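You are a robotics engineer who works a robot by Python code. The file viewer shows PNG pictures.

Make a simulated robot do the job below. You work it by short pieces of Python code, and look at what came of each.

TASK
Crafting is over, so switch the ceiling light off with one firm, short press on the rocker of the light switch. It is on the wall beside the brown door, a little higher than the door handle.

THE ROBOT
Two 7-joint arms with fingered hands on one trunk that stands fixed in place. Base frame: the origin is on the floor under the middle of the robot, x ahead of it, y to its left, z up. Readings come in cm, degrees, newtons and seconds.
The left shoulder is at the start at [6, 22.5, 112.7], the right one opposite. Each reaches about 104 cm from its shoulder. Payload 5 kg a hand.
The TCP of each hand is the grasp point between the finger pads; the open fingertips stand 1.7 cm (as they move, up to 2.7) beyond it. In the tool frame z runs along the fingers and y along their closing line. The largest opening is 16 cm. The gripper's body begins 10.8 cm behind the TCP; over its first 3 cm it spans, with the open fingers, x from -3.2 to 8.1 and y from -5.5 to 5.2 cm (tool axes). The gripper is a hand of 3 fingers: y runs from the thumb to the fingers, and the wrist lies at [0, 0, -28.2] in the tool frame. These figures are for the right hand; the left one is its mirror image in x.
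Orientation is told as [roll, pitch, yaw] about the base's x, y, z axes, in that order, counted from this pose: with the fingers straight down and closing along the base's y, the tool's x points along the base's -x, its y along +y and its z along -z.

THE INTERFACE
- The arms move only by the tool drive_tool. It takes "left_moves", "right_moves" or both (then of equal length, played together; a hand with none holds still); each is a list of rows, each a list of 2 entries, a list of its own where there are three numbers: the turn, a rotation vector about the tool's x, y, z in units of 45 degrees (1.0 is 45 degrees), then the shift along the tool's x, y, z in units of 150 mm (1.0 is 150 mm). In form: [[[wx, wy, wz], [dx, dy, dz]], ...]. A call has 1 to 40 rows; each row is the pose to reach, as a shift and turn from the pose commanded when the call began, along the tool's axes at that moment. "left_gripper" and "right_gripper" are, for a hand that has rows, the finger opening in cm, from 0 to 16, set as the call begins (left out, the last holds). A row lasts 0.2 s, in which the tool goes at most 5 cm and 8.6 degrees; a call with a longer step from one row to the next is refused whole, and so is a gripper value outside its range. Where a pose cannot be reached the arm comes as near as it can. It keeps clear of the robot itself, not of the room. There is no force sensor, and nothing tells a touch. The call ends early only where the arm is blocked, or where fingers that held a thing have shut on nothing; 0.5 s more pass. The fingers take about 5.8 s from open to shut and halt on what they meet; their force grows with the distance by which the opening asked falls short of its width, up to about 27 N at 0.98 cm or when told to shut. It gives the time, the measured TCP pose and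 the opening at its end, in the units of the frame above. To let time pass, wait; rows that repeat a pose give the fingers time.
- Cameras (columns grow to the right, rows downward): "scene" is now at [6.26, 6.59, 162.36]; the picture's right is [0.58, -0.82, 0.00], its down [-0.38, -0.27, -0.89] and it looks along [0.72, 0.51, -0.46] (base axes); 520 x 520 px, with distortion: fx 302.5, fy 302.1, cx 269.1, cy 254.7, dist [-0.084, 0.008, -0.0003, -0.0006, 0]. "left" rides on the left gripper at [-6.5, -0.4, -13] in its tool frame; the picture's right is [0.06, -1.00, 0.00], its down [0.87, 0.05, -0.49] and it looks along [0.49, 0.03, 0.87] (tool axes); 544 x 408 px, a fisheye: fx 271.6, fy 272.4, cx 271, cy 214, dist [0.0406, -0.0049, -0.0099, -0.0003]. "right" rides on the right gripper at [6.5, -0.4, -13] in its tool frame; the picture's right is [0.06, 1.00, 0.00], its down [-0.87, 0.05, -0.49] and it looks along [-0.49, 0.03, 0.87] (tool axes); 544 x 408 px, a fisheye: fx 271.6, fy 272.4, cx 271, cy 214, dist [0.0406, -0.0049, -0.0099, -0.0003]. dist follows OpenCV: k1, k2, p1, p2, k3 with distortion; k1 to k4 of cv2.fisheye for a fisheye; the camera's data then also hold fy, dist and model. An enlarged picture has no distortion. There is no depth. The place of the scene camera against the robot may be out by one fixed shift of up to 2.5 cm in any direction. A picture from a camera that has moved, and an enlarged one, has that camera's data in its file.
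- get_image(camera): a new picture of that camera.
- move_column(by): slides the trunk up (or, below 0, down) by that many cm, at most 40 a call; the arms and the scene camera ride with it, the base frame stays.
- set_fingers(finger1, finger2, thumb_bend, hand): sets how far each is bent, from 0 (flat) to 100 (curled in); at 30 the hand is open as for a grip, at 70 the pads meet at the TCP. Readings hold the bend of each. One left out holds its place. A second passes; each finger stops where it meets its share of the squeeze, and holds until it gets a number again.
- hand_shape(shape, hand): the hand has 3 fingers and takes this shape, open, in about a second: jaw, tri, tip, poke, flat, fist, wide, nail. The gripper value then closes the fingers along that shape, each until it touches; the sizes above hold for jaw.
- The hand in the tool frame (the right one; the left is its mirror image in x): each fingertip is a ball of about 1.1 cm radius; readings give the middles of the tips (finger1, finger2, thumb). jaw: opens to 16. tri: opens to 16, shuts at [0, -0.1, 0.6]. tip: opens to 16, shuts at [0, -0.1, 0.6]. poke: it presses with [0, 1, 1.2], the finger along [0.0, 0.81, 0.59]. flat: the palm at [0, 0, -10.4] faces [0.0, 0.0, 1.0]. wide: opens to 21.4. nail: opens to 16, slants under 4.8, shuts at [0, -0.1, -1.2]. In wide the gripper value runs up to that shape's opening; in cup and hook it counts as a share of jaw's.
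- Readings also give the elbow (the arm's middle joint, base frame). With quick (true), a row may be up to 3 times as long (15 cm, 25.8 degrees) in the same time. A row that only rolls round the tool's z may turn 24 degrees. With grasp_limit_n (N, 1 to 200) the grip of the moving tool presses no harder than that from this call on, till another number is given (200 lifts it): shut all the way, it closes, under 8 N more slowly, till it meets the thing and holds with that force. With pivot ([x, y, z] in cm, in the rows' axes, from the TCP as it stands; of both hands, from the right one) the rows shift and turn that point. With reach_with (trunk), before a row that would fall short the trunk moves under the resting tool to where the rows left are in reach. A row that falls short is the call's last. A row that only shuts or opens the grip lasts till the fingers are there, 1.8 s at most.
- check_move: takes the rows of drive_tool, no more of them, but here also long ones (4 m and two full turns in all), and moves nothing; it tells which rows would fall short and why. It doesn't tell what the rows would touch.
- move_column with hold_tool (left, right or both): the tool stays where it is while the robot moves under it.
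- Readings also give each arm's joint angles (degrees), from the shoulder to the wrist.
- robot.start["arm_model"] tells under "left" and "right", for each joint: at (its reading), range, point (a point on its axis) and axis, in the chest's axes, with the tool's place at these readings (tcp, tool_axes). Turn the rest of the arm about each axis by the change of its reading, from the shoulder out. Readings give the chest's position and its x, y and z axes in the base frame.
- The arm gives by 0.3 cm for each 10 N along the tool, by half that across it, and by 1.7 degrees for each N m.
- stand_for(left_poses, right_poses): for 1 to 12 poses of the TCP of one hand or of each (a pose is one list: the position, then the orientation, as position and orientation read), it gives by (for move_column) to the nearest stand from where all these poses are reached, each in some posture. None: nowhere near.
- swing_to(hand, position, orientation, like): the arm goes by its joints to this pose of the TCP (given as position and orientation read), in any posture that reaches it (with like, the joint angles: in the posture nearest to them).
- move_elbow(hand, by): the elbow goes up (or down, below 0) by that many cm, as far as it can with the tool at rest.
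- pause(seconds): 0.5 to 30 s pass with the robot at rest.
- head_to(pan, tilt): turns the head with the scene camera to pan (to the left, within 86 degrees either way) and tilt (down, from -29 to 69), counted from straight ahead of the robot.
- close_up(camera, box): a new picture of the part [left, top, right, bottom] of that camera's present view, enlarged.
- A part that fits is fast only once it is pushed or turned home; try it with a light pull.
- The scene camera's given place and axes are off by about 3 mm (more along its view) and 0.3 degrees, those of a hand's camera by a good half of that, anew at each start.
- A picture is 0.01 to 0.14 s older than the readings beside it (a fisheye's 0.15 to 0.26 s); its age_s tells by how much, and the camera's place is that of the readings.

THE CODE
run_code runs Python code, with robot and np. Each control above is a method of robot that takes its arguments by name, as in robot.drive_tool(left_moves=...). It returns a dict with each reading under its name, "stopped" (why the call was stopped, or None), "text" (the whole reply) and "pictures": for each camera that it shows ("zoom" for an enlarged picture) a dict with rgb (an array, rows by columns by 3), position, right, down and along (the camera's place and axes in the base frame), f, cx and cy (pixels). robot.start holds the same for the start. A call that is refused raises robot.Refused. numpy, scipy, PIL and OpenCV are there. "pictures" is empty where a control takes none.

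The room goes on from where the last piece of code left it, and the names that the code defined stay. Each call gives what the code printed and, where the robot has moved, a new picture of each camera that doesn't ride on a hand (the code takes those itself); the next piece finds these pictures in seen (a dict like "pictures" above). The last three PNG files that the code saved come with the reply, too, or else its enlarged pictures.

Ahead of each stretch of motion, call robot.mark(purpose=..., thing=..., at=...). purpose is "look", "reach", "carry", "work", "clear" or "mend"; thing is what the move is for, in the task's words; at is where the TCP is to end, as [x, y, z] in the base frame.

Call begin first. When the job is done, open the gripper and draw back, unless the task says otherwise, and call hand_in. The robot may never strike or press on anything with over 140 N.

Request:
begin()

```text
The code runs in /workdir/runs/start0.
time: 0.0
left_position: [35.18, 39.88, 136.19]
left_orientation: [0.0, 0.0, 0.0]
left_grip_width: 15.98
left_shape: jaw
left_bend: [30.0, 30.0, 30.0]
left_fingertips: [[-1.48, 9.19, 0.56], [1.52, 9.1, 0.67], [-0.01, -9.23, 0.52]]
left_joint angles: [20.6, -10.9, 17.5, 82.7, -67.1, 134.1, 31.9]
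left_elbow: [2.84, 33.88, 151.18]
right_position: [36.69, 3.92, 136.18]
right_orientation: [0.1, 0.0, -0.1]
right_grip_width: 16.01
right_shape: jaw
right_bend: [30.0, 30.0, 30.0]
right_fingertips: [[1.47, 9.05, 0.68], [-1.52, 9.0, 0.65], [0.02, -9.22, 0.44]]
right_joint angles: [-41.4, 20.0, 18.6, 72.3, -66.5, 134.0, -81.9]
right_elbow: [17.83, -23.28, 151.12]
trunk travel left (down, up): [-51.5, 7.5]
chest position: [-0.0, 0.01, 112.62]
chest axes: [[1.0, 0.0004, 0.0], [-0.0004, 1.0, -0.0001], [0.0, 0.0001, 1.0]]
head pan, tilt: [35.4, 27.5]
at 0 s; pictures: scene
```

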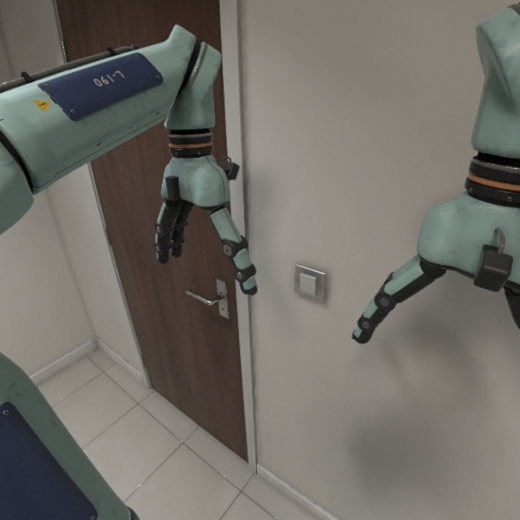

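```python
import json
from PIL import Image
print({k:v for k,v in robot.start.items() if k not in('pictures',)})
r=robot.close_up(camera="scene",box=[270,243,350,323])
z=r['pictures']['zoom']; print({k:v for k,v in z.items() if k!='rgb'})
Image.fromarray(z['rgb']).save('z0.png')
P0={}
for c in ['left','right','scene']:
    r=robot.get_image(camera=c); P0[c]=r['pictures'][c]
    print({k:v for k,v in P0[c].items() if k!='rgb'})
    if c!='scene': Image.fromarray(P0[c]['rgb']).save(c+'0.png')
```

```text
{'stopped': None, 'text': 'time: 0.0\nleft_position: [35.18, 39.88, 136.19]\nleft_orientation: [0.0, 0.0, 0.0]\nleft_grip_width: 15.98\nleft_shape: jaw\nleft_bend: [30.0, 30.0, 30.0]\nleft_fingertips: [[-1.48, 9.19, 0.56], [1.52, 9.1, 0.67], [-0.01, -9.23, 0.52]]\nleft_joint angles: [20.6, -10.9, 17.5, 82.7, -67.1, 134.1, 31.9]\nleft_elbow: [2.84, 33.88, 151.18]\nright_position: [36.69, 3.92, 136.18]\nright_orientation: [0.1, 0.0, -0.1]\nright_grip_width: 16.01\nright_shape: jaw\nright_bend: [30.0, 30.0, 30.0]\nright_fingertips: [[1.47, 9.05, 0.68], [-1.52, 9.0, 0.65], [0.02, -9.22, 0.44]]\nright_joint angles: [-41.4, 20.0, 18.6, 72.3, -66.5, 134.0, -81.9]\nright_elbow: [17.83, -23.28, 151.12]\ntrunk travel left (down, up): [-51.5, 7.5]\nchest position: [-0.0, 0.01, 112.62]\nchest axes: [[1.0, 0.0004, 0.0], [-0.0004, 1.0, -0.0001], [0.0, 0.0001, 1.0]]\nhead pan, tilt: [35.4, 27.5]', 'time': 0.0, 'left_position': [35.18, 39.88, 136.19], 'left_orientation': [0.0, 0.0, 0.0], 'left_grip_width': 15.98, 'left_shape': 'jaw', 'left_bend': [30.0, 30.0, 30.0], 'left_fingertips': [[-1.48, 9.19, 0.56], [1.52, 9.1, 0.67], [-0.01, -9.23, 0.52]], 'left_joint angles': [20.6, -10.9, 17.5, 82.7, -67.1, 134.1, 31.9], 'left_elbow': [2.84, 33.88, 151.18], 'right_position': [36.69, 3.92, 136.18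], 'right_orientation': [0.1, 0.0, -0.1], 'right_grip_width': 16.01, 'right_shape': 'jaw', 'right_bend': [30.0, 30.0, 30.0], 'right_fingertips': [[1.47, 9.05, 0.68], [-1.52, 9.0, 0.65], [0.02, -9.22, 0.44]], 'right_joint angles': [-41.4, 20.0, 18.6, 72.3, -66.5, 134.0, -81.9], 'right_elbow': [17.83, -23.28, 151.12], 'trunk travel left (down, up)': [-51.5, 7.5], 'chest position': [-0.0, 0.01, 112.62], 'chest axes': [[1.0, 0.0004, 0.0], [-0.0004, 1.0, -0.0001], [0.0, 0.0001, 1.0]], 'head pan, tilt': [35.4, 27.5], 'arm_model': {'left': {'at': [20.62, -10.88, 17.55, 82.72, -67.14, 134.05, 31.93], 'range': [[-129.0, 129.0], [-84.0, 118.0], [-147.0, 147.0], [2.0, 147.0], [-164.0, 164.0], [-164.0, 164.0], [-172.0, 172.0]], 'point': [[6.0, 16.62, -16.03], [6.0, 22.47, 0.01], [3.87, 25.78, 11.4], [2.72, 33.9, 38.57], [12.33, 36.49, 45.21], [35.21, 39.86, 51.73], [35.21, 39.86, 44.73]], 'axis': [[0.0, 0.3428, 0.9394], [-0.3521, 0.8793, -0.3209], [0.1766, -0.2742, -0.9453], [-0.0586, 0.9558, -0.2882], [-0.9523, -0.1402, -0.2712], [-0.7351, 0.4577, 0.5002], [0.0, 0.0, 1.0]], 'slides': [False, False, False, False, False, False, False], 'tcp': [35.21, 39.86, 23.56], 'tool_axes': [[-1.0, -0.0004, 0.0], [-0.0004, 1.0, 0.0], [0.0, 0.0, -1.0]]}, 'right': {'at': [-41.44, 20.02, 18.61, 72.34, -66.46, 134.04, -81.87], 'range': [[-129.0, 129.0], [-84.0, 118.0], [-147.0, 147.0], [2.0, 147.0], [-164.0, 164.0], [-164.0, 164.0], [-172.0, 172.0]], 'point': [[6.0, -16.64, -16.04], [6.0, -22.49, 0.01], [9.09, -23.81, 11.58], [18.08, -23.43, 38.5], [24.29, -15.67, 45.15], [36.61, 3.9, 51.68], [36.61, 3.9, 44.68]], 'axis': [[0.0, 0.343, -0.9394], [-0.6619, 0.7041, 0.2571], [0.2566, -0.1094, 0.9603], [-0.852, 0.4435, 0.2782], [0.5127, 0.8144, 0.2717], [-0.1225, 0.8578, -0.4992], [-0.0005, 0.001, -1.0]],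 'slides': [False, False, False, False, False, False, False], 'tcp': [36.6, 3.93, 23.51], 'tool_axes': [[-1.0, 0.0003, 0.0005], [0.0003, 1.0, 0.001], [-0.0005, 0.001, -1.0]]}}}
{'position': array([  6.26,   6.59, 162.36]), 'right': array([ 5.791e-01, -8.153e-01,  1.000e-04]), 'down': array([-0.377 , -0.2679, -0.8866]), 'along': array([ 0.7229,  0.5134, -0.4625]), 'f': 1944.3, 'cx': -5.7, 'cy': 75.4, 'age_s': 0.052}
{'position': array([ 41.81,  39.49, 149.2 ]), 'right': array([-6.030e-02, -9.982e-01, -3.000e-04]), 'down': array([-0.8684,  0.0524,  0.4932]), 'along': array([-0.4923,  0.03  , -0.8699]), 'f': 271.6, 'cx': 271.0, 'cy': 214.0, 'fy': 272.4, 'dist': array([ 0.0406, -0.0049, -0.0099, -0.0003]), 'model': 'fisheye', 'age_s': 0.233}
{'position': array([ 30.  ,   3.64, 149.29]), 'right': array([-0.0627,  0.9981,  0.0016]), 'down': array([0.8688, 0.0539, 0.4923]), 'along': array([ 0.4912,  0.0323, -0.8705]), 'f': 271.6, 'cx': 271.0, 'cy': 214.0, 'fy': 272.4, 'dist': array([ 0.0406, -0.0049, -0.0099, -0.0003]), 'model': 'fisheye', 'age_s': 0.208}
{'position': array([  6.26,   6.59, 162.36]), 'right': array([ 5.791e-01, -8.153e-01,  1.000e-04]), 'down': array([-0.377 , -0.2679, -0.8866]), 'along': array([ 0.7229,  0.5134, -0.4625]), 'f': 302.5, 'cx': 269.1, 'cy': 254.7, 'fy': 302.1, 'dist': array([-0.084 ,  0.008 , -0.0003, -0.0006,  0.    ]), 'model': 'radial', 'age_s': 0.052}
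at 0 s; pictures: z0.png, left0.png, right0.png
```

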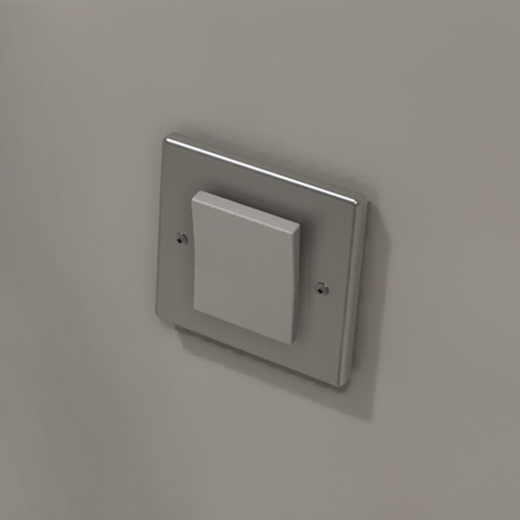

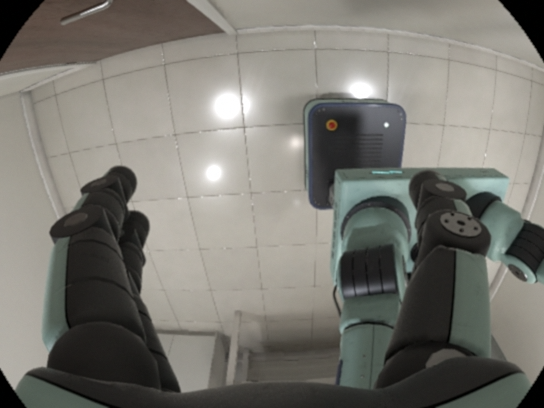

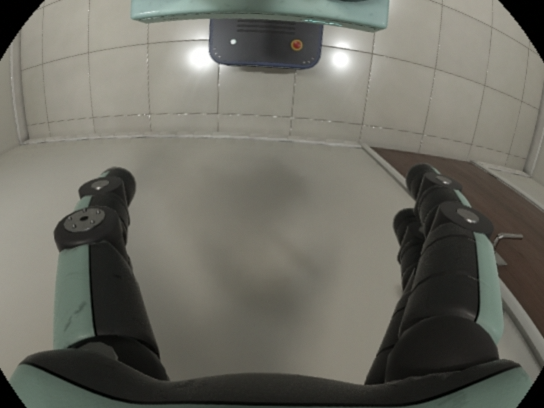

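```python
import cv2
def ray(p,u,v):
    K=np.array([[p['f'],0,p['cx']],[0,p.get('fy',p['f']),p['cy']],[0,0,1]],float)
    pt=np.array([[[u,v]]],float)
    if p.get('model')=='fisheye': x,y=cv2.fisheye.undistortPoints(pt,K,np.array(p['dist'],float))[0,0]
    elif p.get('model')=='radial': x,y=cv2.undistortPoints(pt,K,np.array(p['dist'],float))[0,0]
    else: x,y=(u-p['cx'])/p['f'],(v-p['cy'])/p['f']
    d=np.array(p['along'])+x*np.array(p['right'])+y*np.array(p['down'])
    return np.array(p['position'],float),d/np.linalg.norm(d)
def proj(p,X):
    d=np.array(X,float)-p['position']; c=np.array([d@p['right'],d@p['down'],d@p['along']])
    K=np.array([[p['f'],0,p['cx']],[0,p.get('fy',p['f']),p['cy']],[0,0,1]],float)
    if p.get('model')=='fisheye': return cv2.fisheye.projectPoints(c.reshape(1,1,3),np.zeros(3),np.zeros(3),K,np.array(p['dist'],float))[0][0,0]
    if p.get('model')=='radial': return cv2.projectPoints(c.reshape(1,1,3),np.zeros(3),np.zeros(3),K,np.array(p['dist'],float))[0][0,0]
    return np.array([p['cx']+p['f']*c[0]/c[2],p['cy']+p['f']*c[1]/c[2]])
def hit(p,u,v,ax,val):
    o,d=ray(p,u,v); return o+d*(val-o[ax])/d[ax]
Z0=z
for uv in [(257,474),(320,519),(150,389),(250,463)]: print(uv,hit(P0['scene'],*uv,2,0))
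for uv in [(100,137),(200,134),(300,137),(360,143)]: print(uv,hit(P0['right'],*uv,2,0))
for uv in [(240,34),(320,31),(400,36)]: print(uv,hit(P0['left'],*uv,2,0))
for x in (65,70,75,80):
    X=hit(Z0,245,270,0,x); print(X,proj(P0['right'],X),proj(P0['left'],X))
r=robot.close_up(camera="scene",box=[220,410,330,520]); Z1=r['pictures']['zoom']; Image.fromarray(Z1['rgb']).save('z1.png')
r=robot.close_up(camera="scene",box=[288,261,332,305]); Z2=r['pictures']['zoom']; Image.fromarray(Z2['rgb']).save('z2.png')
Image.fromarray(P0['scene']['rgb']).resize((1040,1040),Image.LANCZOS).save('s0.png')
```

```text
(257, 474) [65.01510191 55.5801832   0.        ]
(320, 519) [65.40957117 20.68828608  0.        ]
(150, 389) [ 65.12788945 141.35954061   0.        ]
(250, 463) [ 6.72470306e+01  6.17511302e+01 -2.84217094e-14]
(100, 137) [  66.12353855 -100.28767855    0.        ]
(200, 134) [ 65.18958388 -33.98741341   0.        ]
(300, 137) [64.17259877 22.22647107  0.        ]
(360, 143) [64.25769471 57.46571863  0.        ]
(240, 34) [63.33150325 54.06184913  0.        ]
(320, 31) [63.00967952 13.12516944  0.        ]
(400, 36) [ 63.1852367  -31.56990445   0.        ]
[ 65.          36.07925127 119.74698676] [430.94719671 307.75411408] [ 289.95693627 -114.75227184]
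[ 70.          38.58940205 116.11972992] [424.10496807 310.47056419] [ 264.4773584  -123.80154995]
[ 75.          41.09955282 112.49247309] [418.54481901 312.62854917] [ 244.70678704 -129.41243421]
[ 80.          43.60970359 108.86521626] [413.94110122 314.38236304] [ 229.07915492 -132.97283025]
at 0 s; pictures: z1.png, z2.png, s0.png
```

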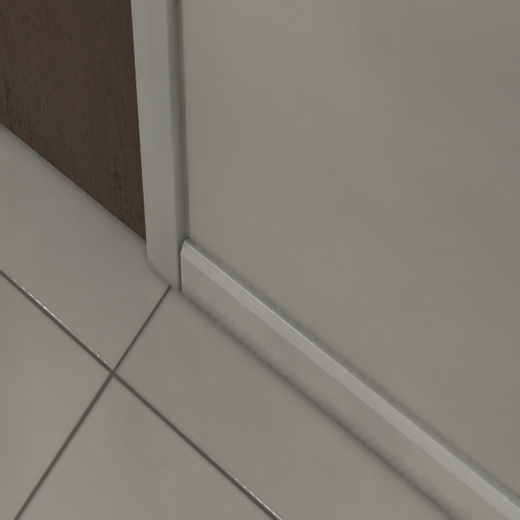

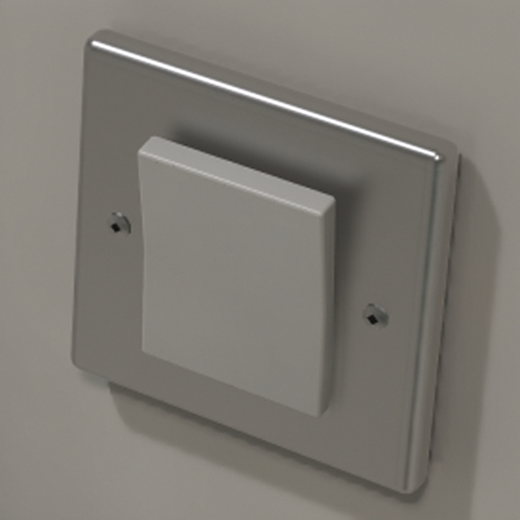

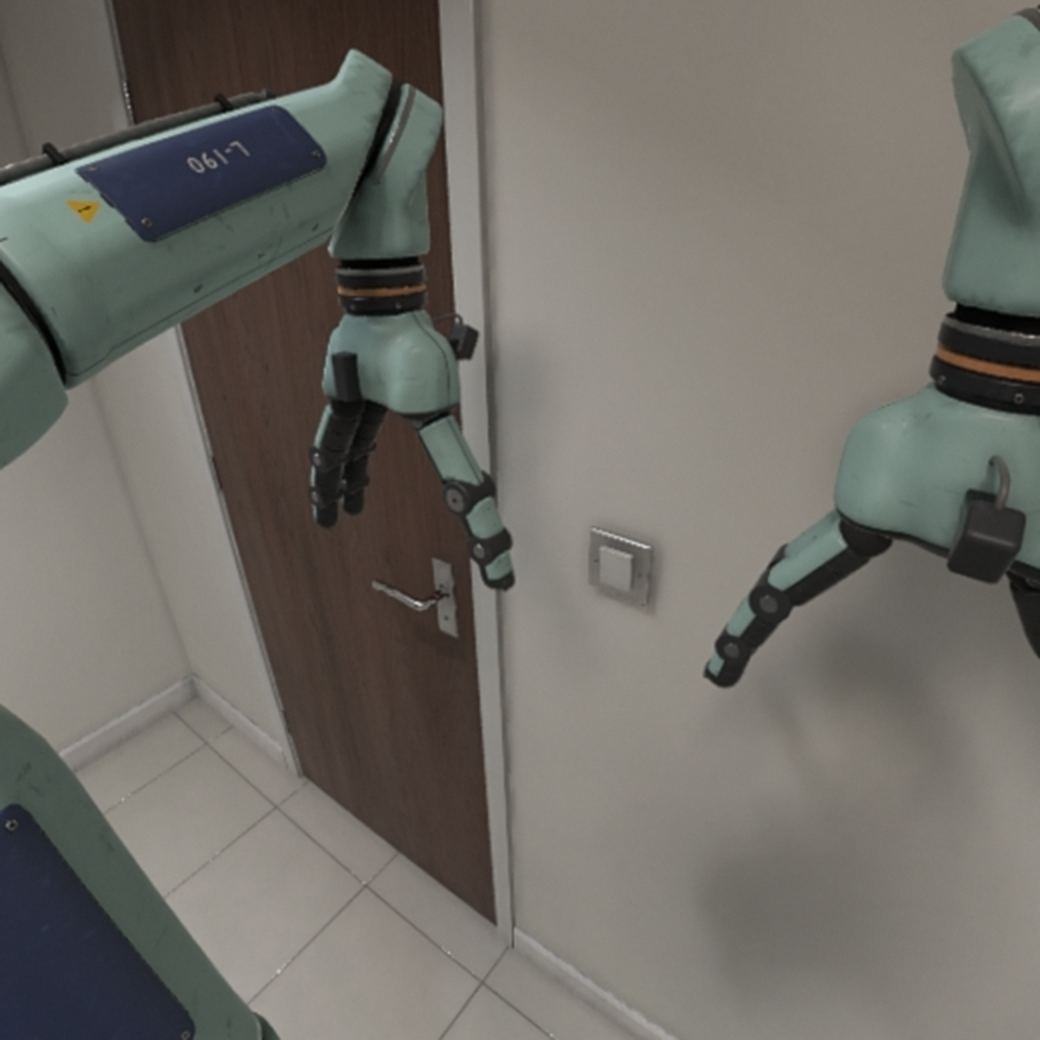

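```python
from scipy.spatial.transform import Rotation as Rot
from PIL import ImageDraw
R0=np.diag([-1.,1,-1])
def Rof(o): return Rot.from_euler('xyz',o,degrees=True).as_matrix()@R0
S=robot.start
tips={}
for h in('left','right'):
    for i,t in enumerate(S[h+'_fingertips']):
        tips[h,i]=np.array(S[h+'_position'])+Rof(S[h+'_orientation'])@np.array(t)
        print(h,i,tips[h,i],proj(P0['scene'],tips[h,i]))
ims=[]
for box in ([140,215,200,275],[218,252,278,312],[335,298,395,358]):
    zz=robot.close_up(camera='scene',box=box)['pictures']['zoom']
    im=Image.fromarray(zz['rgb']); d=ImageDraw.Draw(im)
    for k,X in tips.items():
        u,v=proj(zz,X); rr=zz['f']*1.1/((X-zz['position'])@zz['along'])
        d.ellipse([u-rr,v-rr,u+rr,v+rr],outline='red')
    ims.append(np.array(im))
Image.fromarray(np.hstack(ims)).save('tips.png')
def rows_to(pos0,Rs,poses):
    out=[]
    for p,R in poses:
        out.append([list(Rot.from_matrix(Rs.T@R).as_rotvec(degrees=True)/45),list(Rs.T@(np.array(p)-pos0)/15)])
    return out
p0=np.array(S['left_position']);Rs=Rof(S['left_orientation'])
for pitch in(-60,-75,-90):
    R=Rof([0,pitch,0])
    print(pitch,robot.check_move(left_moves=rows_to(p0,Rs,[([53,36,121],R),([64,36,121],R)]))['text'])
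```

```text
left 0 [ 36.66  49.07 135.63] [177.99494081 259.27222395]
left 1 [ 33.66  48.98 135.52] [165.33064161 266.38377394]
left 2 [ 35.19  30.65 135.67] [250.12834704 296.41832608]
right 0 [ 35.23579951  12.97372489 135.51579626] [363.03812477 345.23436298]
right 1 [ 38.2257076   12.91845415 135.54570895] [371.5975505  331.59714642]
right 2 [ 36.65390947  -5.29916906 135.72390874] [534.54420652 403.7374063 ]
-60 every row is in reach
left fingertips at the last pose, as now bent (base frame): [[65.3, 45.1, 122.0], [63.8, 45.1, 119.4], [64.5, 26.8, 120.8]]
-75 left hand would fall short: row 1 (row 1: joint 4 at its end (1 is at the shoulder); short by 0.7 cm and 2.0 degrees; another posture of the arm reaches the last pose; with reach_with the robot looks for a place from which the rows are in reach)
left fingertips at the last pose, as now bent (base frame): [[65.0, 45.1, 122.3], [64.2, 45.1, 119.4], [64.5, 26.8, 120.9]]
-90 left hand would fall short: row 1, 2 (row 1: joint 4 at its end (1 is at the shoulder); short by 4.3 cm and 16.0 degrees; another posture of the arm reaches the last pose; with reach_with the robot looks for a place from which the rows are in reach)
left fingertips at the last pose, as now bent (base frame): [[64.6, 45.1, 122.5], [64.6, 45.1, 119.5], [64.5, 26.8, 121.0]]
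at 0 s; pictures: scene, tips.png
```

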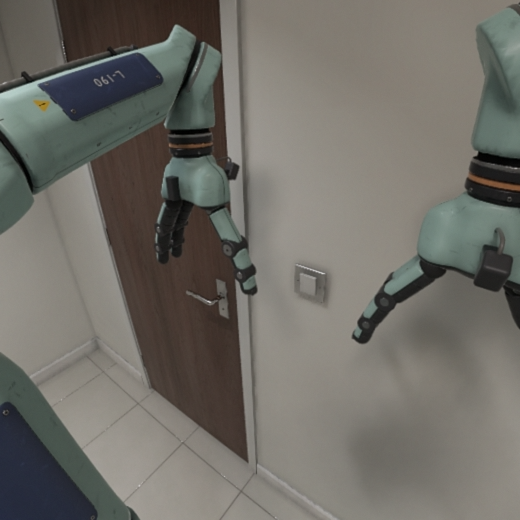

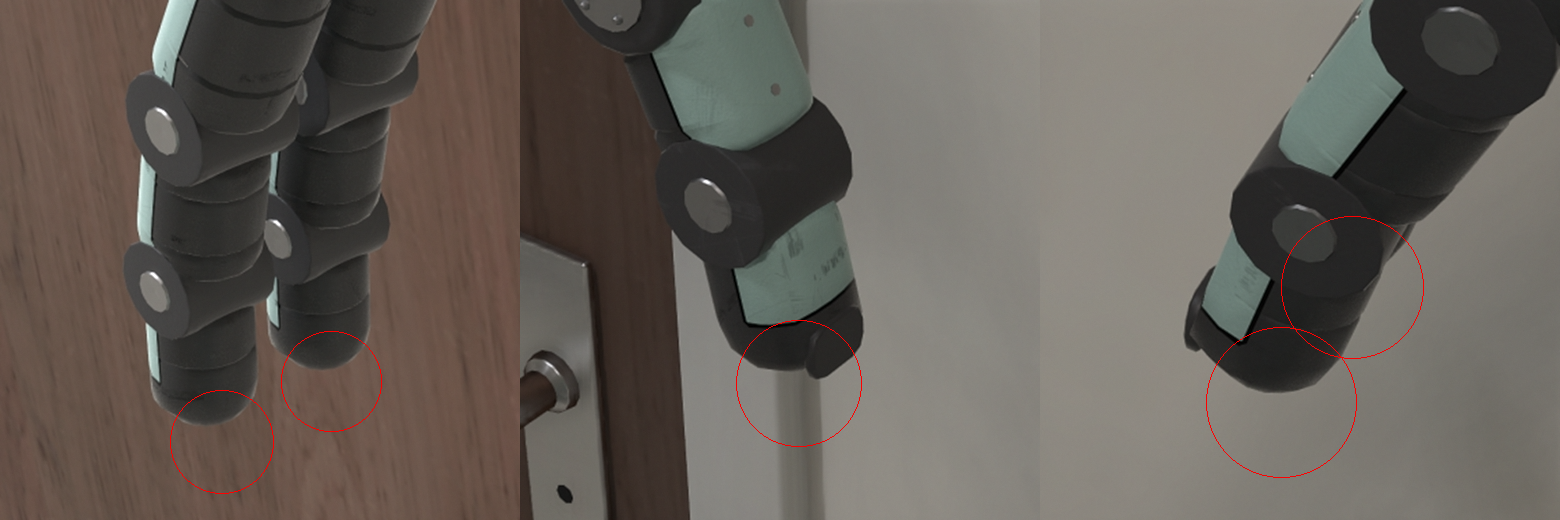

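```python
from scipy.optimize import least_squares
ZZ=[robot.close_up(camera='scene',box=b)['pictures']['zoom'] for b in ([140,215,200,275],[218,252,278,312],[335,298,395,358])]
obs=[(ZZ[0],tips['left',1],(204,372)),(ZZ[0],tips['left',0],(319,318)),(ZZ[1],tips['left',2],(272,307)),(ZZ[2],tips['right',0],(233,318))]
def sh(p,s): q=dict(p); q['position']=np.array(p['position'])+s; return q
f=lambda s: np.concatenate([proj(sh(p,s),X)-uv for p,X,uv in obs])
res=least_squares(f,np.zeros(3)); shift=res.x; print(shift,res.fun)
for uv in [(182,293),(300,388),(455,515)]: print(hit(sh(Z1,shift),*uv,2,0))
for x in(64,65,66):
    q=sh(Z2,shift)
    print(x,[hit(q,*uv,0,x).round(2) for uv in[(86,38),(444,158),(412,497),(70,370),(119,224),(375,316)]])
    print('   rocker',[hit(q,*uv,0,x-.6).round(2) for uv in[(139,152),(323,213),(319,418),(142,350)]])
print(robot.stand_for(left_poses=[[52,35,120,0,-90,0],[64,35,120,0,-90,0]])['text'])
for o in([0,-65,0],[0,-70,0],[0,-75,-15],[0,-80,-20],[0,-90,-25],[0,-75,15]):
    R=Rof(o)
    print(o,R[:,2].round(2),(R@[0,.81,.59]).round(2),robot.check_move(left_moves=rows_to(p0,Rs,[([54,35,120],R),([63,35,120],R)]))['text'].split('\n')[0])
```

```text
[-0.14526053 -0.33610987 -1.40657331] [ 3.04742488  4.86952212 -1.35163899  0.44631323 -5.36065723 -0.54513035
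  3.27429125 -3.190818  ]
[64.14161915 54.63733179  0.        ]
[64.37467354 38.76185105  0.        ]
[64.48817936 20.36987341  0.        ]
64 [array([ 64.  ,  39.26, 123.66]), array([ 64.  ,  30.83, 123.62]), array([ 64.  ,  30.77, 115.19]), array([ 64.  ,  39.27, 115.05]), array([ 64.  ,  38.22, 119.33]), array([ 64.  ,  32.01, 119.33])]
   rocker [array([ 63.4 ,  37.49, 121.72]), array([ 63.4 ,  33.11, 121.78]), array([ 63.4 ,  32.8 , 116.75]), array([ 63.4 ,  37.15, 116.77])]
65 [array([ 65.  ,  39.83, 123.01]), array([ 65.  ,  31.25, 122.97]), array([ 65. ,  31.2, 114.4]), array([ 65.  ,  39.85, 114.26]), array([ 65.  ,  38.77, 118.61]), array([ 65.  ,  32.45, 118.61])]
   rocker [array([ 64.4 ,  38.04, 121.03]), array([ 64.4 ,  33.58, 121.1 ]), array([ 64.4 ,  33.27, 115.98]), array([ 64.4 ,  37.69, 116.  ])]
66 [array([ 66.  ,  40.4 , 122.37]), array([ 66.  ,  31.68, 122.33]), array([ 66.  ,  31.62, 113.61]), array([ 66.  ,  40.42, 113.47]), array([ 66.  ,  39.32, 117.89]), array([ 66. ,  32.9, 117.9])]
   rocker [array([ 65.4 ,  38.58, 120.35]), array([ 65.4 ,  34.05, 120.42]), array([ 65.4 ,  33.73, 115.21]), array([ 65.4 ,  38.23, 115.23])]
by: -20.0
[0, -65, 0] [ 0.91  0.   -0.42] [ 0.53  0.81 -0.25] every row is in reach
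[0, -70, 0] [ 0.94  0.   -0.34] [ 0.55  0.81 -0.2 ] every row is in reach
[0, -75, -15] [ 0.93 -0.25 -0.26] [ 0.76  0.63 -0.15] every row is in reach
[0, -80, -20] [ 0.93 -0.34 -0.17] [ 0.82  0.56 -0.1 ] every row is in reach
[0, -90, -25] [ 0.91 -0.42 -0.  ] [ 0.88  0.48 -0.  ] every row is in reach
[0, -75, 15] [ 0.93  0.25 -0.26] [ 0.34  0.93 -0.15] left hand would fall short: row 1 (row 1: joint 4 at its end (1 is at the shoulder); short by 2.3 cm and 7.0 degrees; another posture of the arm reaches the last pose; with reach_with the robot looks for a place from which the rows are in reach)
at 0 s; pictures: scene, 015_zoom.png, 016_zoom.png, 017_zoom.png
```

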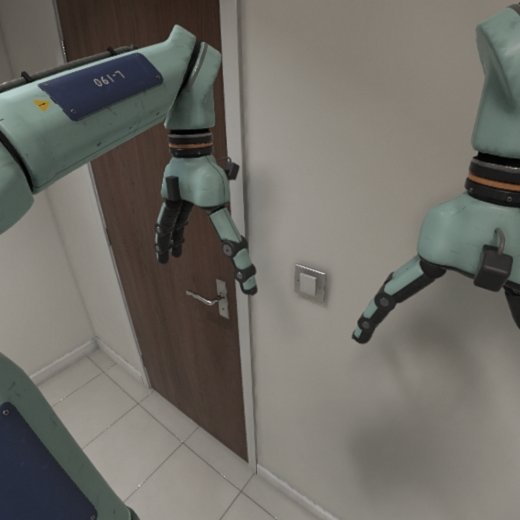

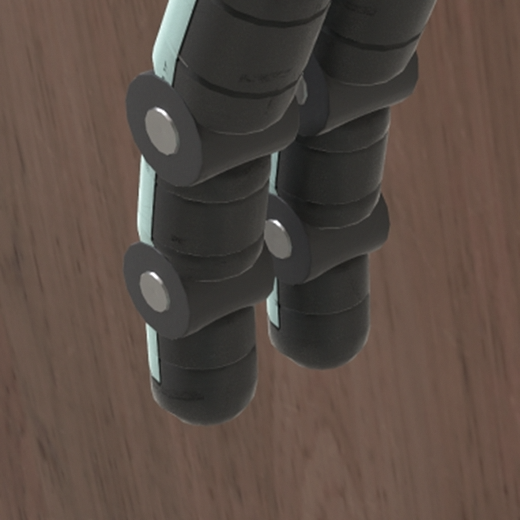

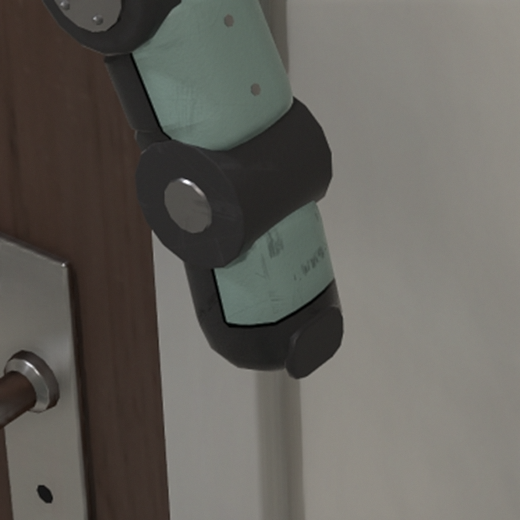

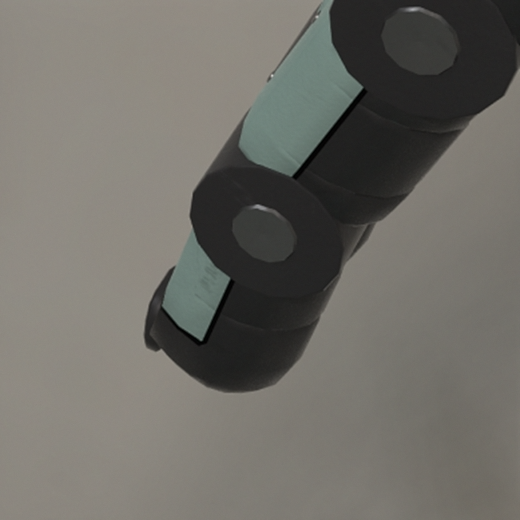

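```python
Ot=[0,-80,-22]; Rt=Rof(Ot)
pre=np.array([54.,35.6,120.5])
robot.mark(purpose="reach",thing="rocker of the light switch",at=list(pre))
r=robot.hand_shape(shape="poke",hand="left"); print(r['text'])
def path(r,p1,R1,n):
    p0=np.array(r['left_position']);Rs=Rof(r['left_orientation'])
    rv=Rot.from_matrix(Rs.T@R1).as_rotvec()
    w=np.minimum(1,np.minimum(np.arange(1,n+1),np.arange(n,0,-1))/3.); s=np.cumsum(w)/w.sum()
    return rows_to(p0,Rs,[(p0+(p1-p0)*t,Rs@Rot.from_rotvec(rv*t).as_matrix()) for t in s])
rows=path(r,pre,Rt,13)
print(robot.check_move(left_moves=rows)['text'])
```

```text
time: 1.6
left_position: [35.2, 39.88, 136.19]
left_orientation: [0.0, 0.0, 0.0]
left_grip_width: 0.0
left_shape: poke
left_bend: [71.0, 71.0, 100.0]
left_fingertips: [[-1.5, 2.44, -2.09], [1.51, 2.45, -2.07], [0.03, 2.67, -1.69]]
left_joint angles: [20.6, -10.9, 17.5, 82.7, -67.1, 134.0, 32.0]
left_elbow: [2.84, 33.88, 151.18]
right_position: [36.7, 3.93, 136.17]
right_orientation: [0.1, 0.0, -0.1]
right_grip_width: 16.01
right_shape: jaw
right_bend: [30.0, 30.0, 30.0]
right_fingertips: [[1.47, 9.05, 0.68], [-1.52, 9.0, 0.65], [0.02, -9.22, 0.44]]
right_joint angles: [-41.5, 20.1, 18.6, 72.3, -66.5, 134.0, -81.9]
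right_elbow: [17.83, -23.28, 151.12]
trunk travel left (down, up): [-51.5, 7.5]
chest position: [-0.0, 0.01, 112.62]
chest axes: [[1.0, 0.0, 0.0], [0.0, 1.0, -0.0001], [0.0, 0.0001, 1.0]]
head pan, tilt: [35.4, 27.5]
every row is in reach
left fingertips at the last pose, as now bent (base frame): [[53.3, 38.5, 122.3], [52.8, 38.7, 119.4], [53.5, 38.7, 120.8]]
at 2 s; pictures: scene
```

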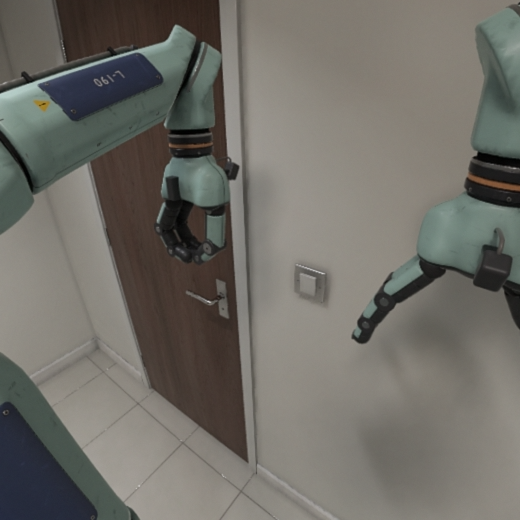

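```python
r1=robot.close_up(camera='scene',box=[135,165,245,275]); print(r1['text'])
Image.fromarray(r1['pictures']['zoom']['rgb']).save('a.png')
r2=robot.get_image(camera='left'); print(r2['text']); Image.fromarray(r2['pictures']['left']['rgb']).save('b.png')
```

```text
4.59 times; it has an f, cx and cy of its own
taken
at 2 s; pictures: a.png, b.png
```

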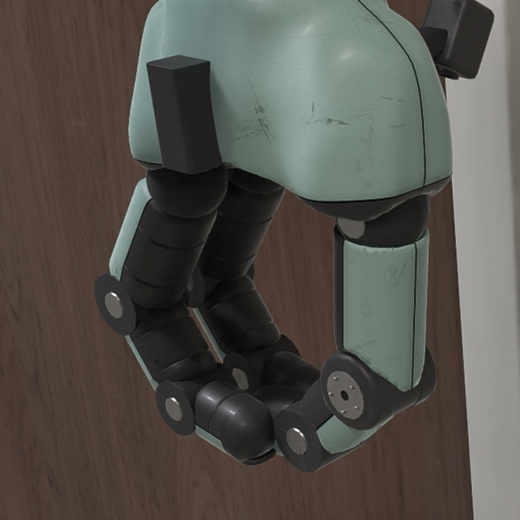

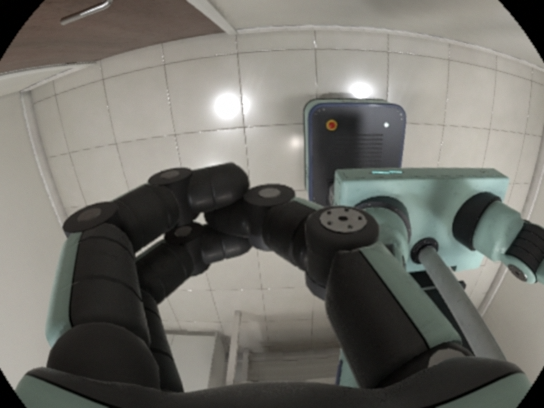

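```python
pl=np.array(r['left_position']);Rl=Rof(r['left_orientation'])
A=sh(r1['pictures']['zoom'],shift);B=r2['pictures']['left']
def toolhit(p,uv,xt):
    X=hit(p,*uv,0,pl[0]-xt); return (Rl.T@(X-pl)).round(2)
for nm,ua,ub,xc in[('f mid',(114,305),(90,214),1.5),('f dist',(174,409),(170,175),1.5),('t mid',(344,396),(345,219),0),('t dist',(296,441),(269,194),0)]:
    print(nm,toolhit(A,ua,xc+1.25),toolhit(B,ub,-xc-1.25))
for o in([0,-65,0],[0,-70,0],[0,-72,0],[0,-75,0],[0,-75,-5]):
    R=Rof(o)
    print(o,robot.check_move(left_moves=rows_to(pl,Rl,[([54,36.8,120.7],R),([63.5,36.8,120.7],R)]))['text'].split('\n')[0])
```

```text
f mid [ 2.75  7.29 -5.9 ] [-2.75  6.56 -5.43]
f dist [ 2.75  4.82 -2.53] [-2.75  4.33 -2.18]
t mid [ 1.25 -2.37 -4.5 ] [-1.25 -2.92 -4.19]
t dist [ 1.25  0.31 -1.99] [-1.25  0.03 -1.61]
[0, -65, 0] every row is in reach
[0, -70, 0] every row is in reach
[0, -72, 0] every row is in reach
[0, -75, 0] every row is in reach
[0, -75, -5] every row is in reach
at 2 s; pictures: scene
```

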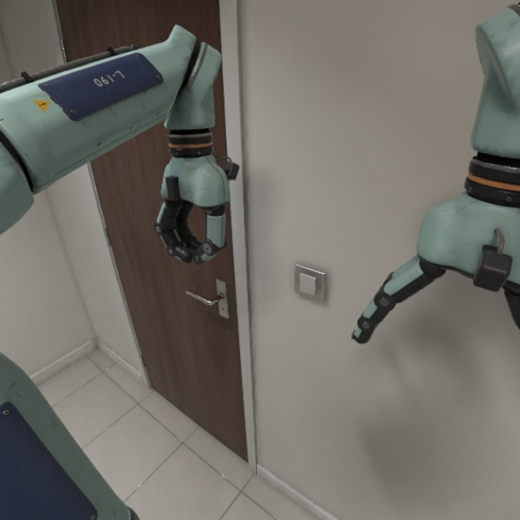

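```python
robot.mark(purpose="reach",thing="rocker of the light switch",at=[54,39.8,121])
r=robot.set_fingers(thumb_bend=55,hand="left"); print(r['text'])
r2=robot.get_image(camera='left'); Image.fromarray(r2['pictures']['left']['rgb']).save('b.png')
```

```text
time: 2.8
left_position: [35.2, 39.88, 136.18]
left_orientation: [0.0, 0.0, 0.1]
left_grip_width: 0.07
left_shape: fingers
left_bend: [74.0, 74.0, 91.0]
left_fingertips: [[-1.5, 1.93, -2.54], [1.47, 1.87, -2.65], [0.03, 2.16, -2.51]]
left_joint angles: [20.6, -10.9, 17.5, 82.7, -67.1, 134.0, 32.0]
left_elbow: [2.84, 33.88, 151.18]
right_position: [36.7, 3.93, 136.17]
right_orientation: [0.1, 0.0, -0.1]
right_grip_width: 16.01
right_shape: jaw
right_bend: [30.0, 30.0, 30.0]
right_fingertips: [[1.47, 9.05, 0.68], [-1.52, 9.0, 0.65], [0.02, -9.22, 0.44]]
right_joint angles: [-41.5, 20.1, 18.6, 72.3, -66.5, 134.0, -81.9]
right_elbow: [17.83, -23.28, 151.12]
trunk travel left (down, up): [-51.5, 7.5]
chest position: [-0.0, 0.01, 112.62]
chest axes: [[1.0, 0.0, 0.0], [0.0, 1.0, -0.0001], [0.0, 0.0001, 1.0]]
head pan, tilt: [35.4, 27.5]
at 3 s; pictures: scene, b.png
```

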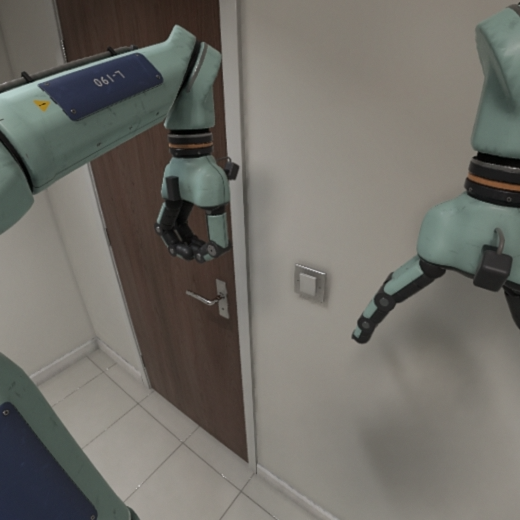

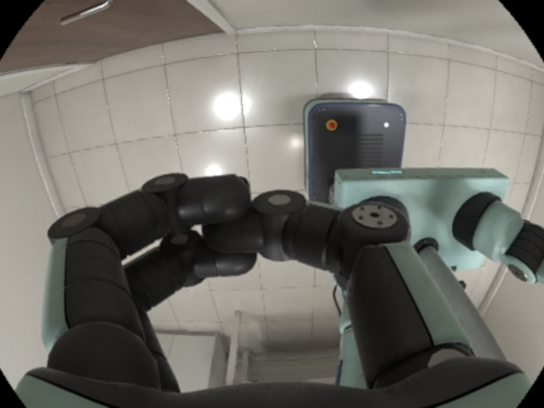

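```python
robot.mark(purpose="mend",thing="one finger out for the rocker of the light switch",at=r['left_position'])
r=robot.set_fingers(finger1=48,thumb_bend=91,hand="left"); print(r['text'])
r2=robot.get_image(camera='left'); Image.fromarray(r2['pictures']['left']['rgb']).save('b.png')
r1=robot.close_up(camera='scene',box=[135,175,245,285]); Image.fromarray(r1['pictures']['zoom']['rgb']).save('a.png')
```

```text
time: 3.6
left_position: [35.2, 39.88, 136.18]
left_orientation: [0.0, 0.0, 0.0]
left_grip_width: 0.07
left_shape: fingers
left_bend: [73.0, 74.0, 91.0]
left_fingertips: [[-1.52, 1.94, -2.23], [1.45, 1.97, -2.59], [-0.06, 2.17, -2.4]]
left_joint angles: [20.6, -10.9, 17.5, 82.7, -67.1, 134.0, 32.0]
left_elbow: [2.84, 33.88, 151.18]
right_position: [36.7, 3.93, 136.17]
right_orientation: [0.1, 0.0, -0.1]
right_grip_width: 16.01
right_shape: jaw
right_bend: [30.0, 30.0, 30.0]
right_fingertips: [[1.47, 9.05, 0.68], [-1.52, 9.0, 0.65], [0.02, -9.22, 0.44]]
right_joint angles: [-41.5, 20.1, 18.6, 72.3, -66.5, 134.0, -81.9]
right_elbow: [17.83, -23.28, 151.12]
trunk travel left (down, up): [-51.5, 7.5]
chest position: [-0.0, 0.01, 112.62]
chest axes: [[1.0, 0.0, 0.0], [0.0, 1.0, -0.0001], [0.0, 0.0001, 1.0]]
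head pan, tilt: [35.4, 27.5]
at 4 s; pictures: scene, b.png, a.png
```

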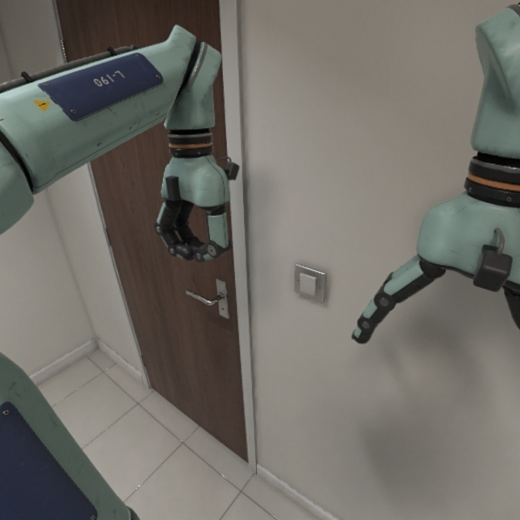

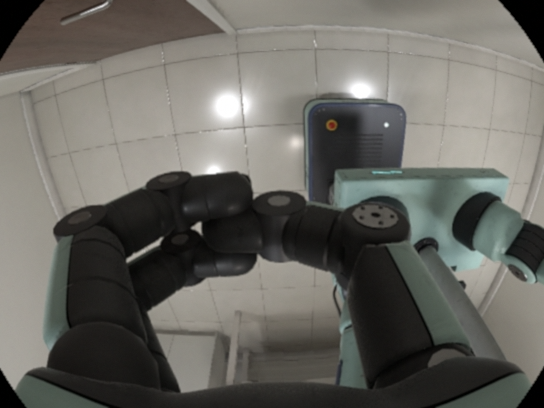

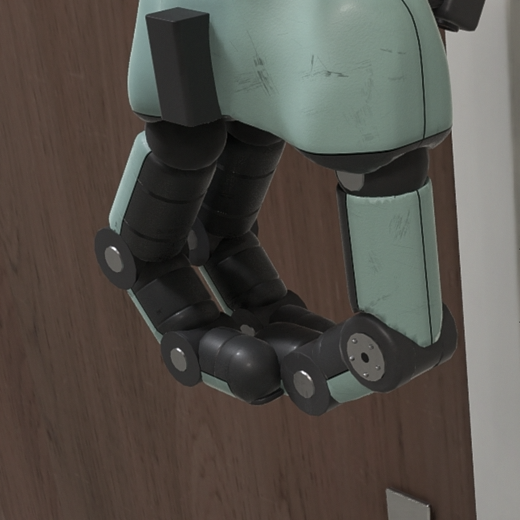

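```python
def show(r): print({k:r[k] for k in('time','stopped','left_position','left_orientation','left_grip_width','left_shape','left_bend','left_fingertips','left_joint angles','left_elbow','chest position')})
r=robot.pause(seconds=1.0); show(r)
```

```text
{'time': 4.6, 'stopped': None, 'left_position': [35.2, 39.88, 136.18], 'left_orientation': [0.0, 0.0, 0.1], 'left_grip_width': 0.07, 'left_shape': 'fingers', 'left_bend': [73.0, 73.0, 92.0], 'left_fingertips': [[-1.52, 1.94, -2.23], [1.45, 1.97, -2.59], [-0.03, 2.32, -2.38]], 'left_joint angles': [20.6, -10.9, 17.5, 82.7, -67.1, 134.0, 32.0], 'left_elbow': [2.84, 33.88, 151.18], 'chest position': [-0.0, 0.01, 112.62]}
at 5 s; pictures: scene
```

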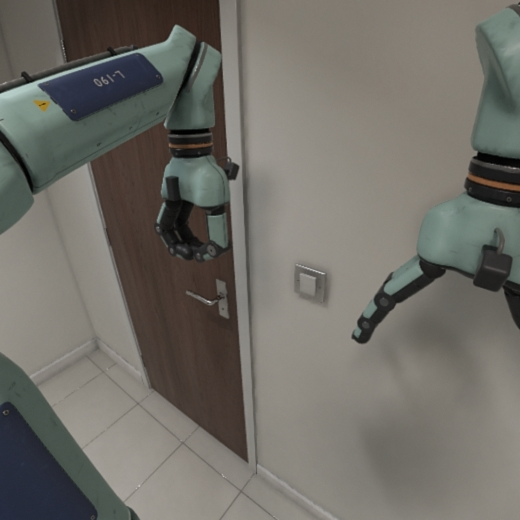

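```python
robot.mark(purpose="mend",thing="free the fingers for the rocker of the light switch",at=r['left_position'])
r=robot.hand_shape(shape="jaw",hand="left"); show(r)
```

```text
{'time': 5.5, 'stopped': None, 'left_position': [35.2, 39.87, 136.18], 'left_orientation': [0.0, 0.0, 0.1], 'left_grip_width': 16.02, 'left_shape': 'jaw', 'left_bend': [29.0, 31.0, 30.0], 'left_fingertips': [[-1.52, 9.15, 0.69], [1.45, 8.75, 0.7], [-0.05, -8.68, 0.78]], 'left_joint angles': [20.6, -10.9, 17.5, 82.7, -67.1, 134.0, 32.0], 'left_elbow': [2.84, 33.88, 151.18], 'chest position': [-0.0, 0.01, 112.62]}
at 6 s; pictures: scene
```

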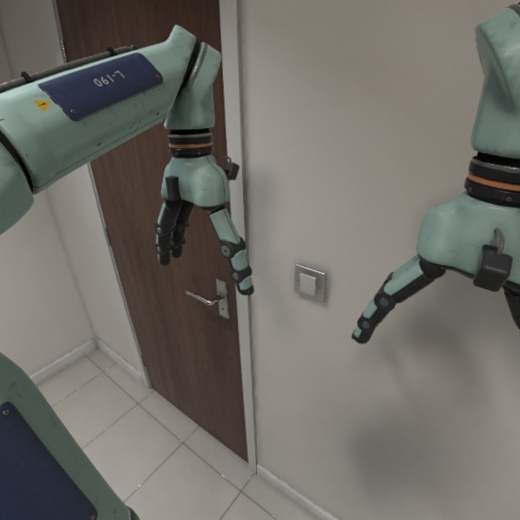

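```python
robot.mark(purpose="reach",thing="rocker of the light switch",at=[54,42.5,121])
r=robot.set_fingers(finger1=100,finger2=100,thumb_bend=42,hand="left"); show(r)
r2=robot.get_image(camera='left'); Image.fromarray(r2['pictures']['left']['rgb']).save('b.png')
r1=robot.close_up(camera='scene',box=[145,185,265,305]); Image.fromarray(r1['pictures']['zoom']['rgb']).save('a.png')
```

```text
{'time': 6.9, 'stopped': None, 'left_position': [35.2, 39.87, 136.18], 'left_orientation': [0.0, 0.0, 0.0], 'left_grip_width': 11.28, 'left_shape': 'fingers', 'left_bend': [58.0, 60.0, 34.0], 'left_fingertips': [[-1.44, 2.97, 1.47], [1.49, 2.69, 1.33], [-0.06, -9.58, 0.26]], 'left_joint angles': [20.6, -10.9, 17.5, 82.7, -67.1, 134.0, 32.0], 'left_elbow': [2.84, 33.88, 151.18], 'chest position': [-0.0, 0.01, 112.62]}
at 7 s; pictures: scene, b.png, a.png
```

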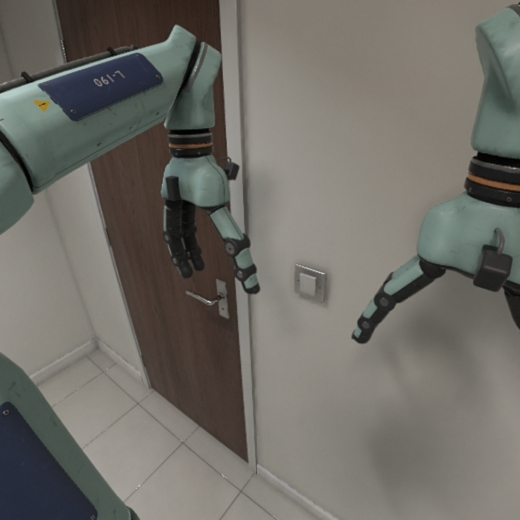

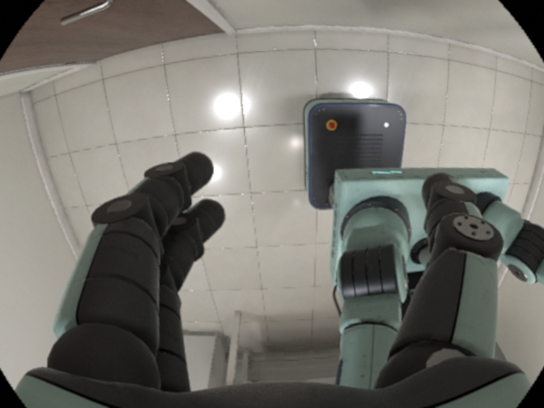

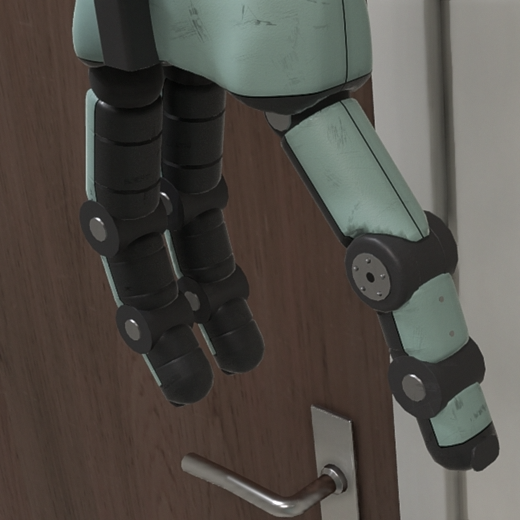

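```python
print(r['text'])
import time
for i in range(2):
    c=robot.check_move(left_moves=[[[0,0,0],[0,0,0]]]); print(c['text']); time.sleep(1)
r2=robot.get_image(camera='left'); Image.fromarray(r2['pictures']['left']['rgb']).save('b.png')
```

```text
time: 6.9
left_position: [35.2, 39.87, 136.18]
left_orientation: [0.0, 0.0, 0.0]
left_grip_width: 11.28
left_shape: fingers
left_bend: [58.0, 60.0, 34.0]
left_fingertips: [[-1.44, 2.97, 1.47], [1.49, 2.69, 1.33], [-0.06, -9.58, 0.26]]
left_joint angles: [20.6, -10.9, 17.5, 82.7, -67.1, 134.0, 32.0]
left_elbow: [2.84, 33.88, 151.18]
right_position: [36.7, 3.93, 136.17]
right_orientation: [0.1, 0.0, -0.1]
right_grip_width: 16.01
right_shape: jaw
right_bend: [30.0, 30.0, 30.0]
right_fingertips: [[1.47, 9.05, 0.68], [-1.52, 9.0, 0.65], [0.02, -9.22, 0.44]]
right_joint angles: [-41.5, 20.1, 18.6, 72.3, -66.5, 134.0, -81.9]
right_elbow: [17.83, -23.28, 151.12]
trunk travel left (down, up): [-51.5, 7.5]
chest position: [-0.0, 0.01, 112.62]
chest axes: [[1.0, 0.0, 0.0], [0.0, 1.0, -0.0001], [0.0, 0.0001, 1.0]]
head pan, tilt: [35.4, 27.5]
every row is in reach
left fingertips at the last pose, as now bent (base frame): [[36.7, 42.9, 134.7], [33.7, 42.6, 134.9], [35.2, 30.3, 136.0]]
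every row is in reach
left fingertips at the last pose, as now bent (base frame): [[36.7, 42.9, 134.7], [33.7, 42.6, 134.9], [35.2, 30.3, 136.0]]
at 7 s; pictures: scene, b.png
```

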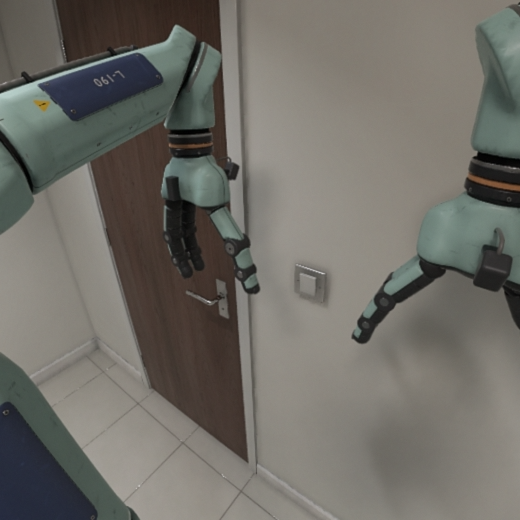

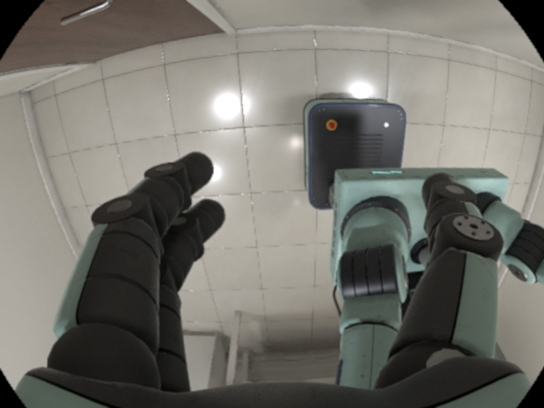

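```python
T=np.array(r['left_fingertips'])
pl=np.array(r['left_position']);Rl=Rof(r['left_orientation'])
for o in([0,-68,18],[0,-72,18],[0,-75,18],[0,-72,22],[0,-78,15]):
    R=Rof(o); W=T@R.T
    a=np.array([56.,35.6,120.5])-W[2]; b=np.array([64.,35.6,120.5])-W[2]
    print(o,a.round(1),(W-W[2]).round(1).tolist(),robot.check_move(left_moves=path(r,a,R,13)+rows_to(pl,Rl,[(b,R)]))['text'].split('\n')[0])
```

```text
[0, -68, 18] [ 52.8  44.6 120.5] [[-2.3, 12.4, 0.8], [-3.4, 11.8, -1.8], [0.0, 0.0, 0.0]] every row is in reach
[0, -72, 18] [ 52.8  44.6 120.5] [[-2.4, 12.4, 0.9], [-3.3, 11.8, -1.8], [0.0, 0.0, 0.0]] every row is in reach
[0, -75, 18] [ 52.8  44.6 120.5] [[-2.4, 12.4, 1.0], [-3.2, 11.9, -1.8], [0.0, 0.0, 0.0]] every row is in reach
[0, -72, 22] [ 52.2  44.4 120.5] [[-3.2, 12.2, 0.9], [-4.1, 11.6, -1.8], [0.0, 0.0, 0.0]] every row is in reach
[0, -78, 15] [ 53.3  44.8 120.5] [[-1.8, 12.5, 1.1], [-2.5, 12.0, -1.7], [0.0, 0.0, 0.0]] every row is in reach
at 7 s; pictures: scene
```

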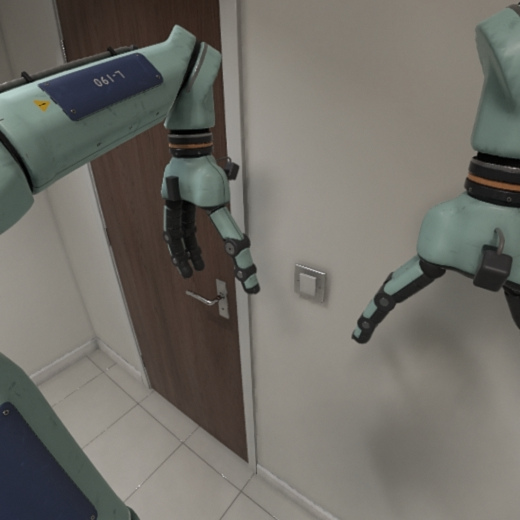

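```python
Ot=[0,-75,18];Rt=Rof(Ot)
pre=np.array([57.,35.6,120.5])-Rt@T[2]
rows=path(r,pre,Rt,13)
print(max(np.linalg.norm(np.diff(np.array([[[0,0,0],[0,0,0]]]+rows)[:,0],axis=0),axis=1))*45)
robot.mark(purpose="reach",thing="rocker of the light switch",at=[float(v) for v in pre.round(1)])
r=robot.drive_tool(left_moves=rows); show(r)
L1=robot.get_image(camera='left')['pictures']['left']; Image.fromarray(L1['rgb']).save('b.png')
u,v=proj(L1,[64.5,35.5,118.7]); print(u,v)
LZ=robot.close_up(camera='left',box=[int(u-65),int(v-65),int(u+65),int(v+65)])['pictures']['zoom']; Image.fromarray(LZ['rgb']).save('c.png')
SZ=robot.close_up(camera='scene',box=[260,250,340,330])['pictures']['zoom']; Image.fromarray(SZ['rgb']).save('a.png')
```

```text
6.983622789849794
{'time': 10.4, 'stopped': None, 'left_position': [53.93, 44.51, 120.45], 'left_orientation': [0.0, -74.9, 18.1], 'left_grip_width': 4.84, 'left_shape': 'fingers', 'left_bend': [99.0, 100.0, 38.0], 'left_fingertips': [[-1.48, -2.61, -5.09], [1.53, -2.47, -5.36], [-0.01, -5.84, 0.1]], 'left_joint angles': [64.1, -17.4, 37.5, 145.8, -1.9, -41.3, 101.3], 'left_elbow': [4.35, 27.42, 152.73], 'chest position': [-0.02, -0.03, 112.65]}
411.19353638353505 154.06311290093117
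at 10 s; pictures: scene, b.png, c.png, a.png
```

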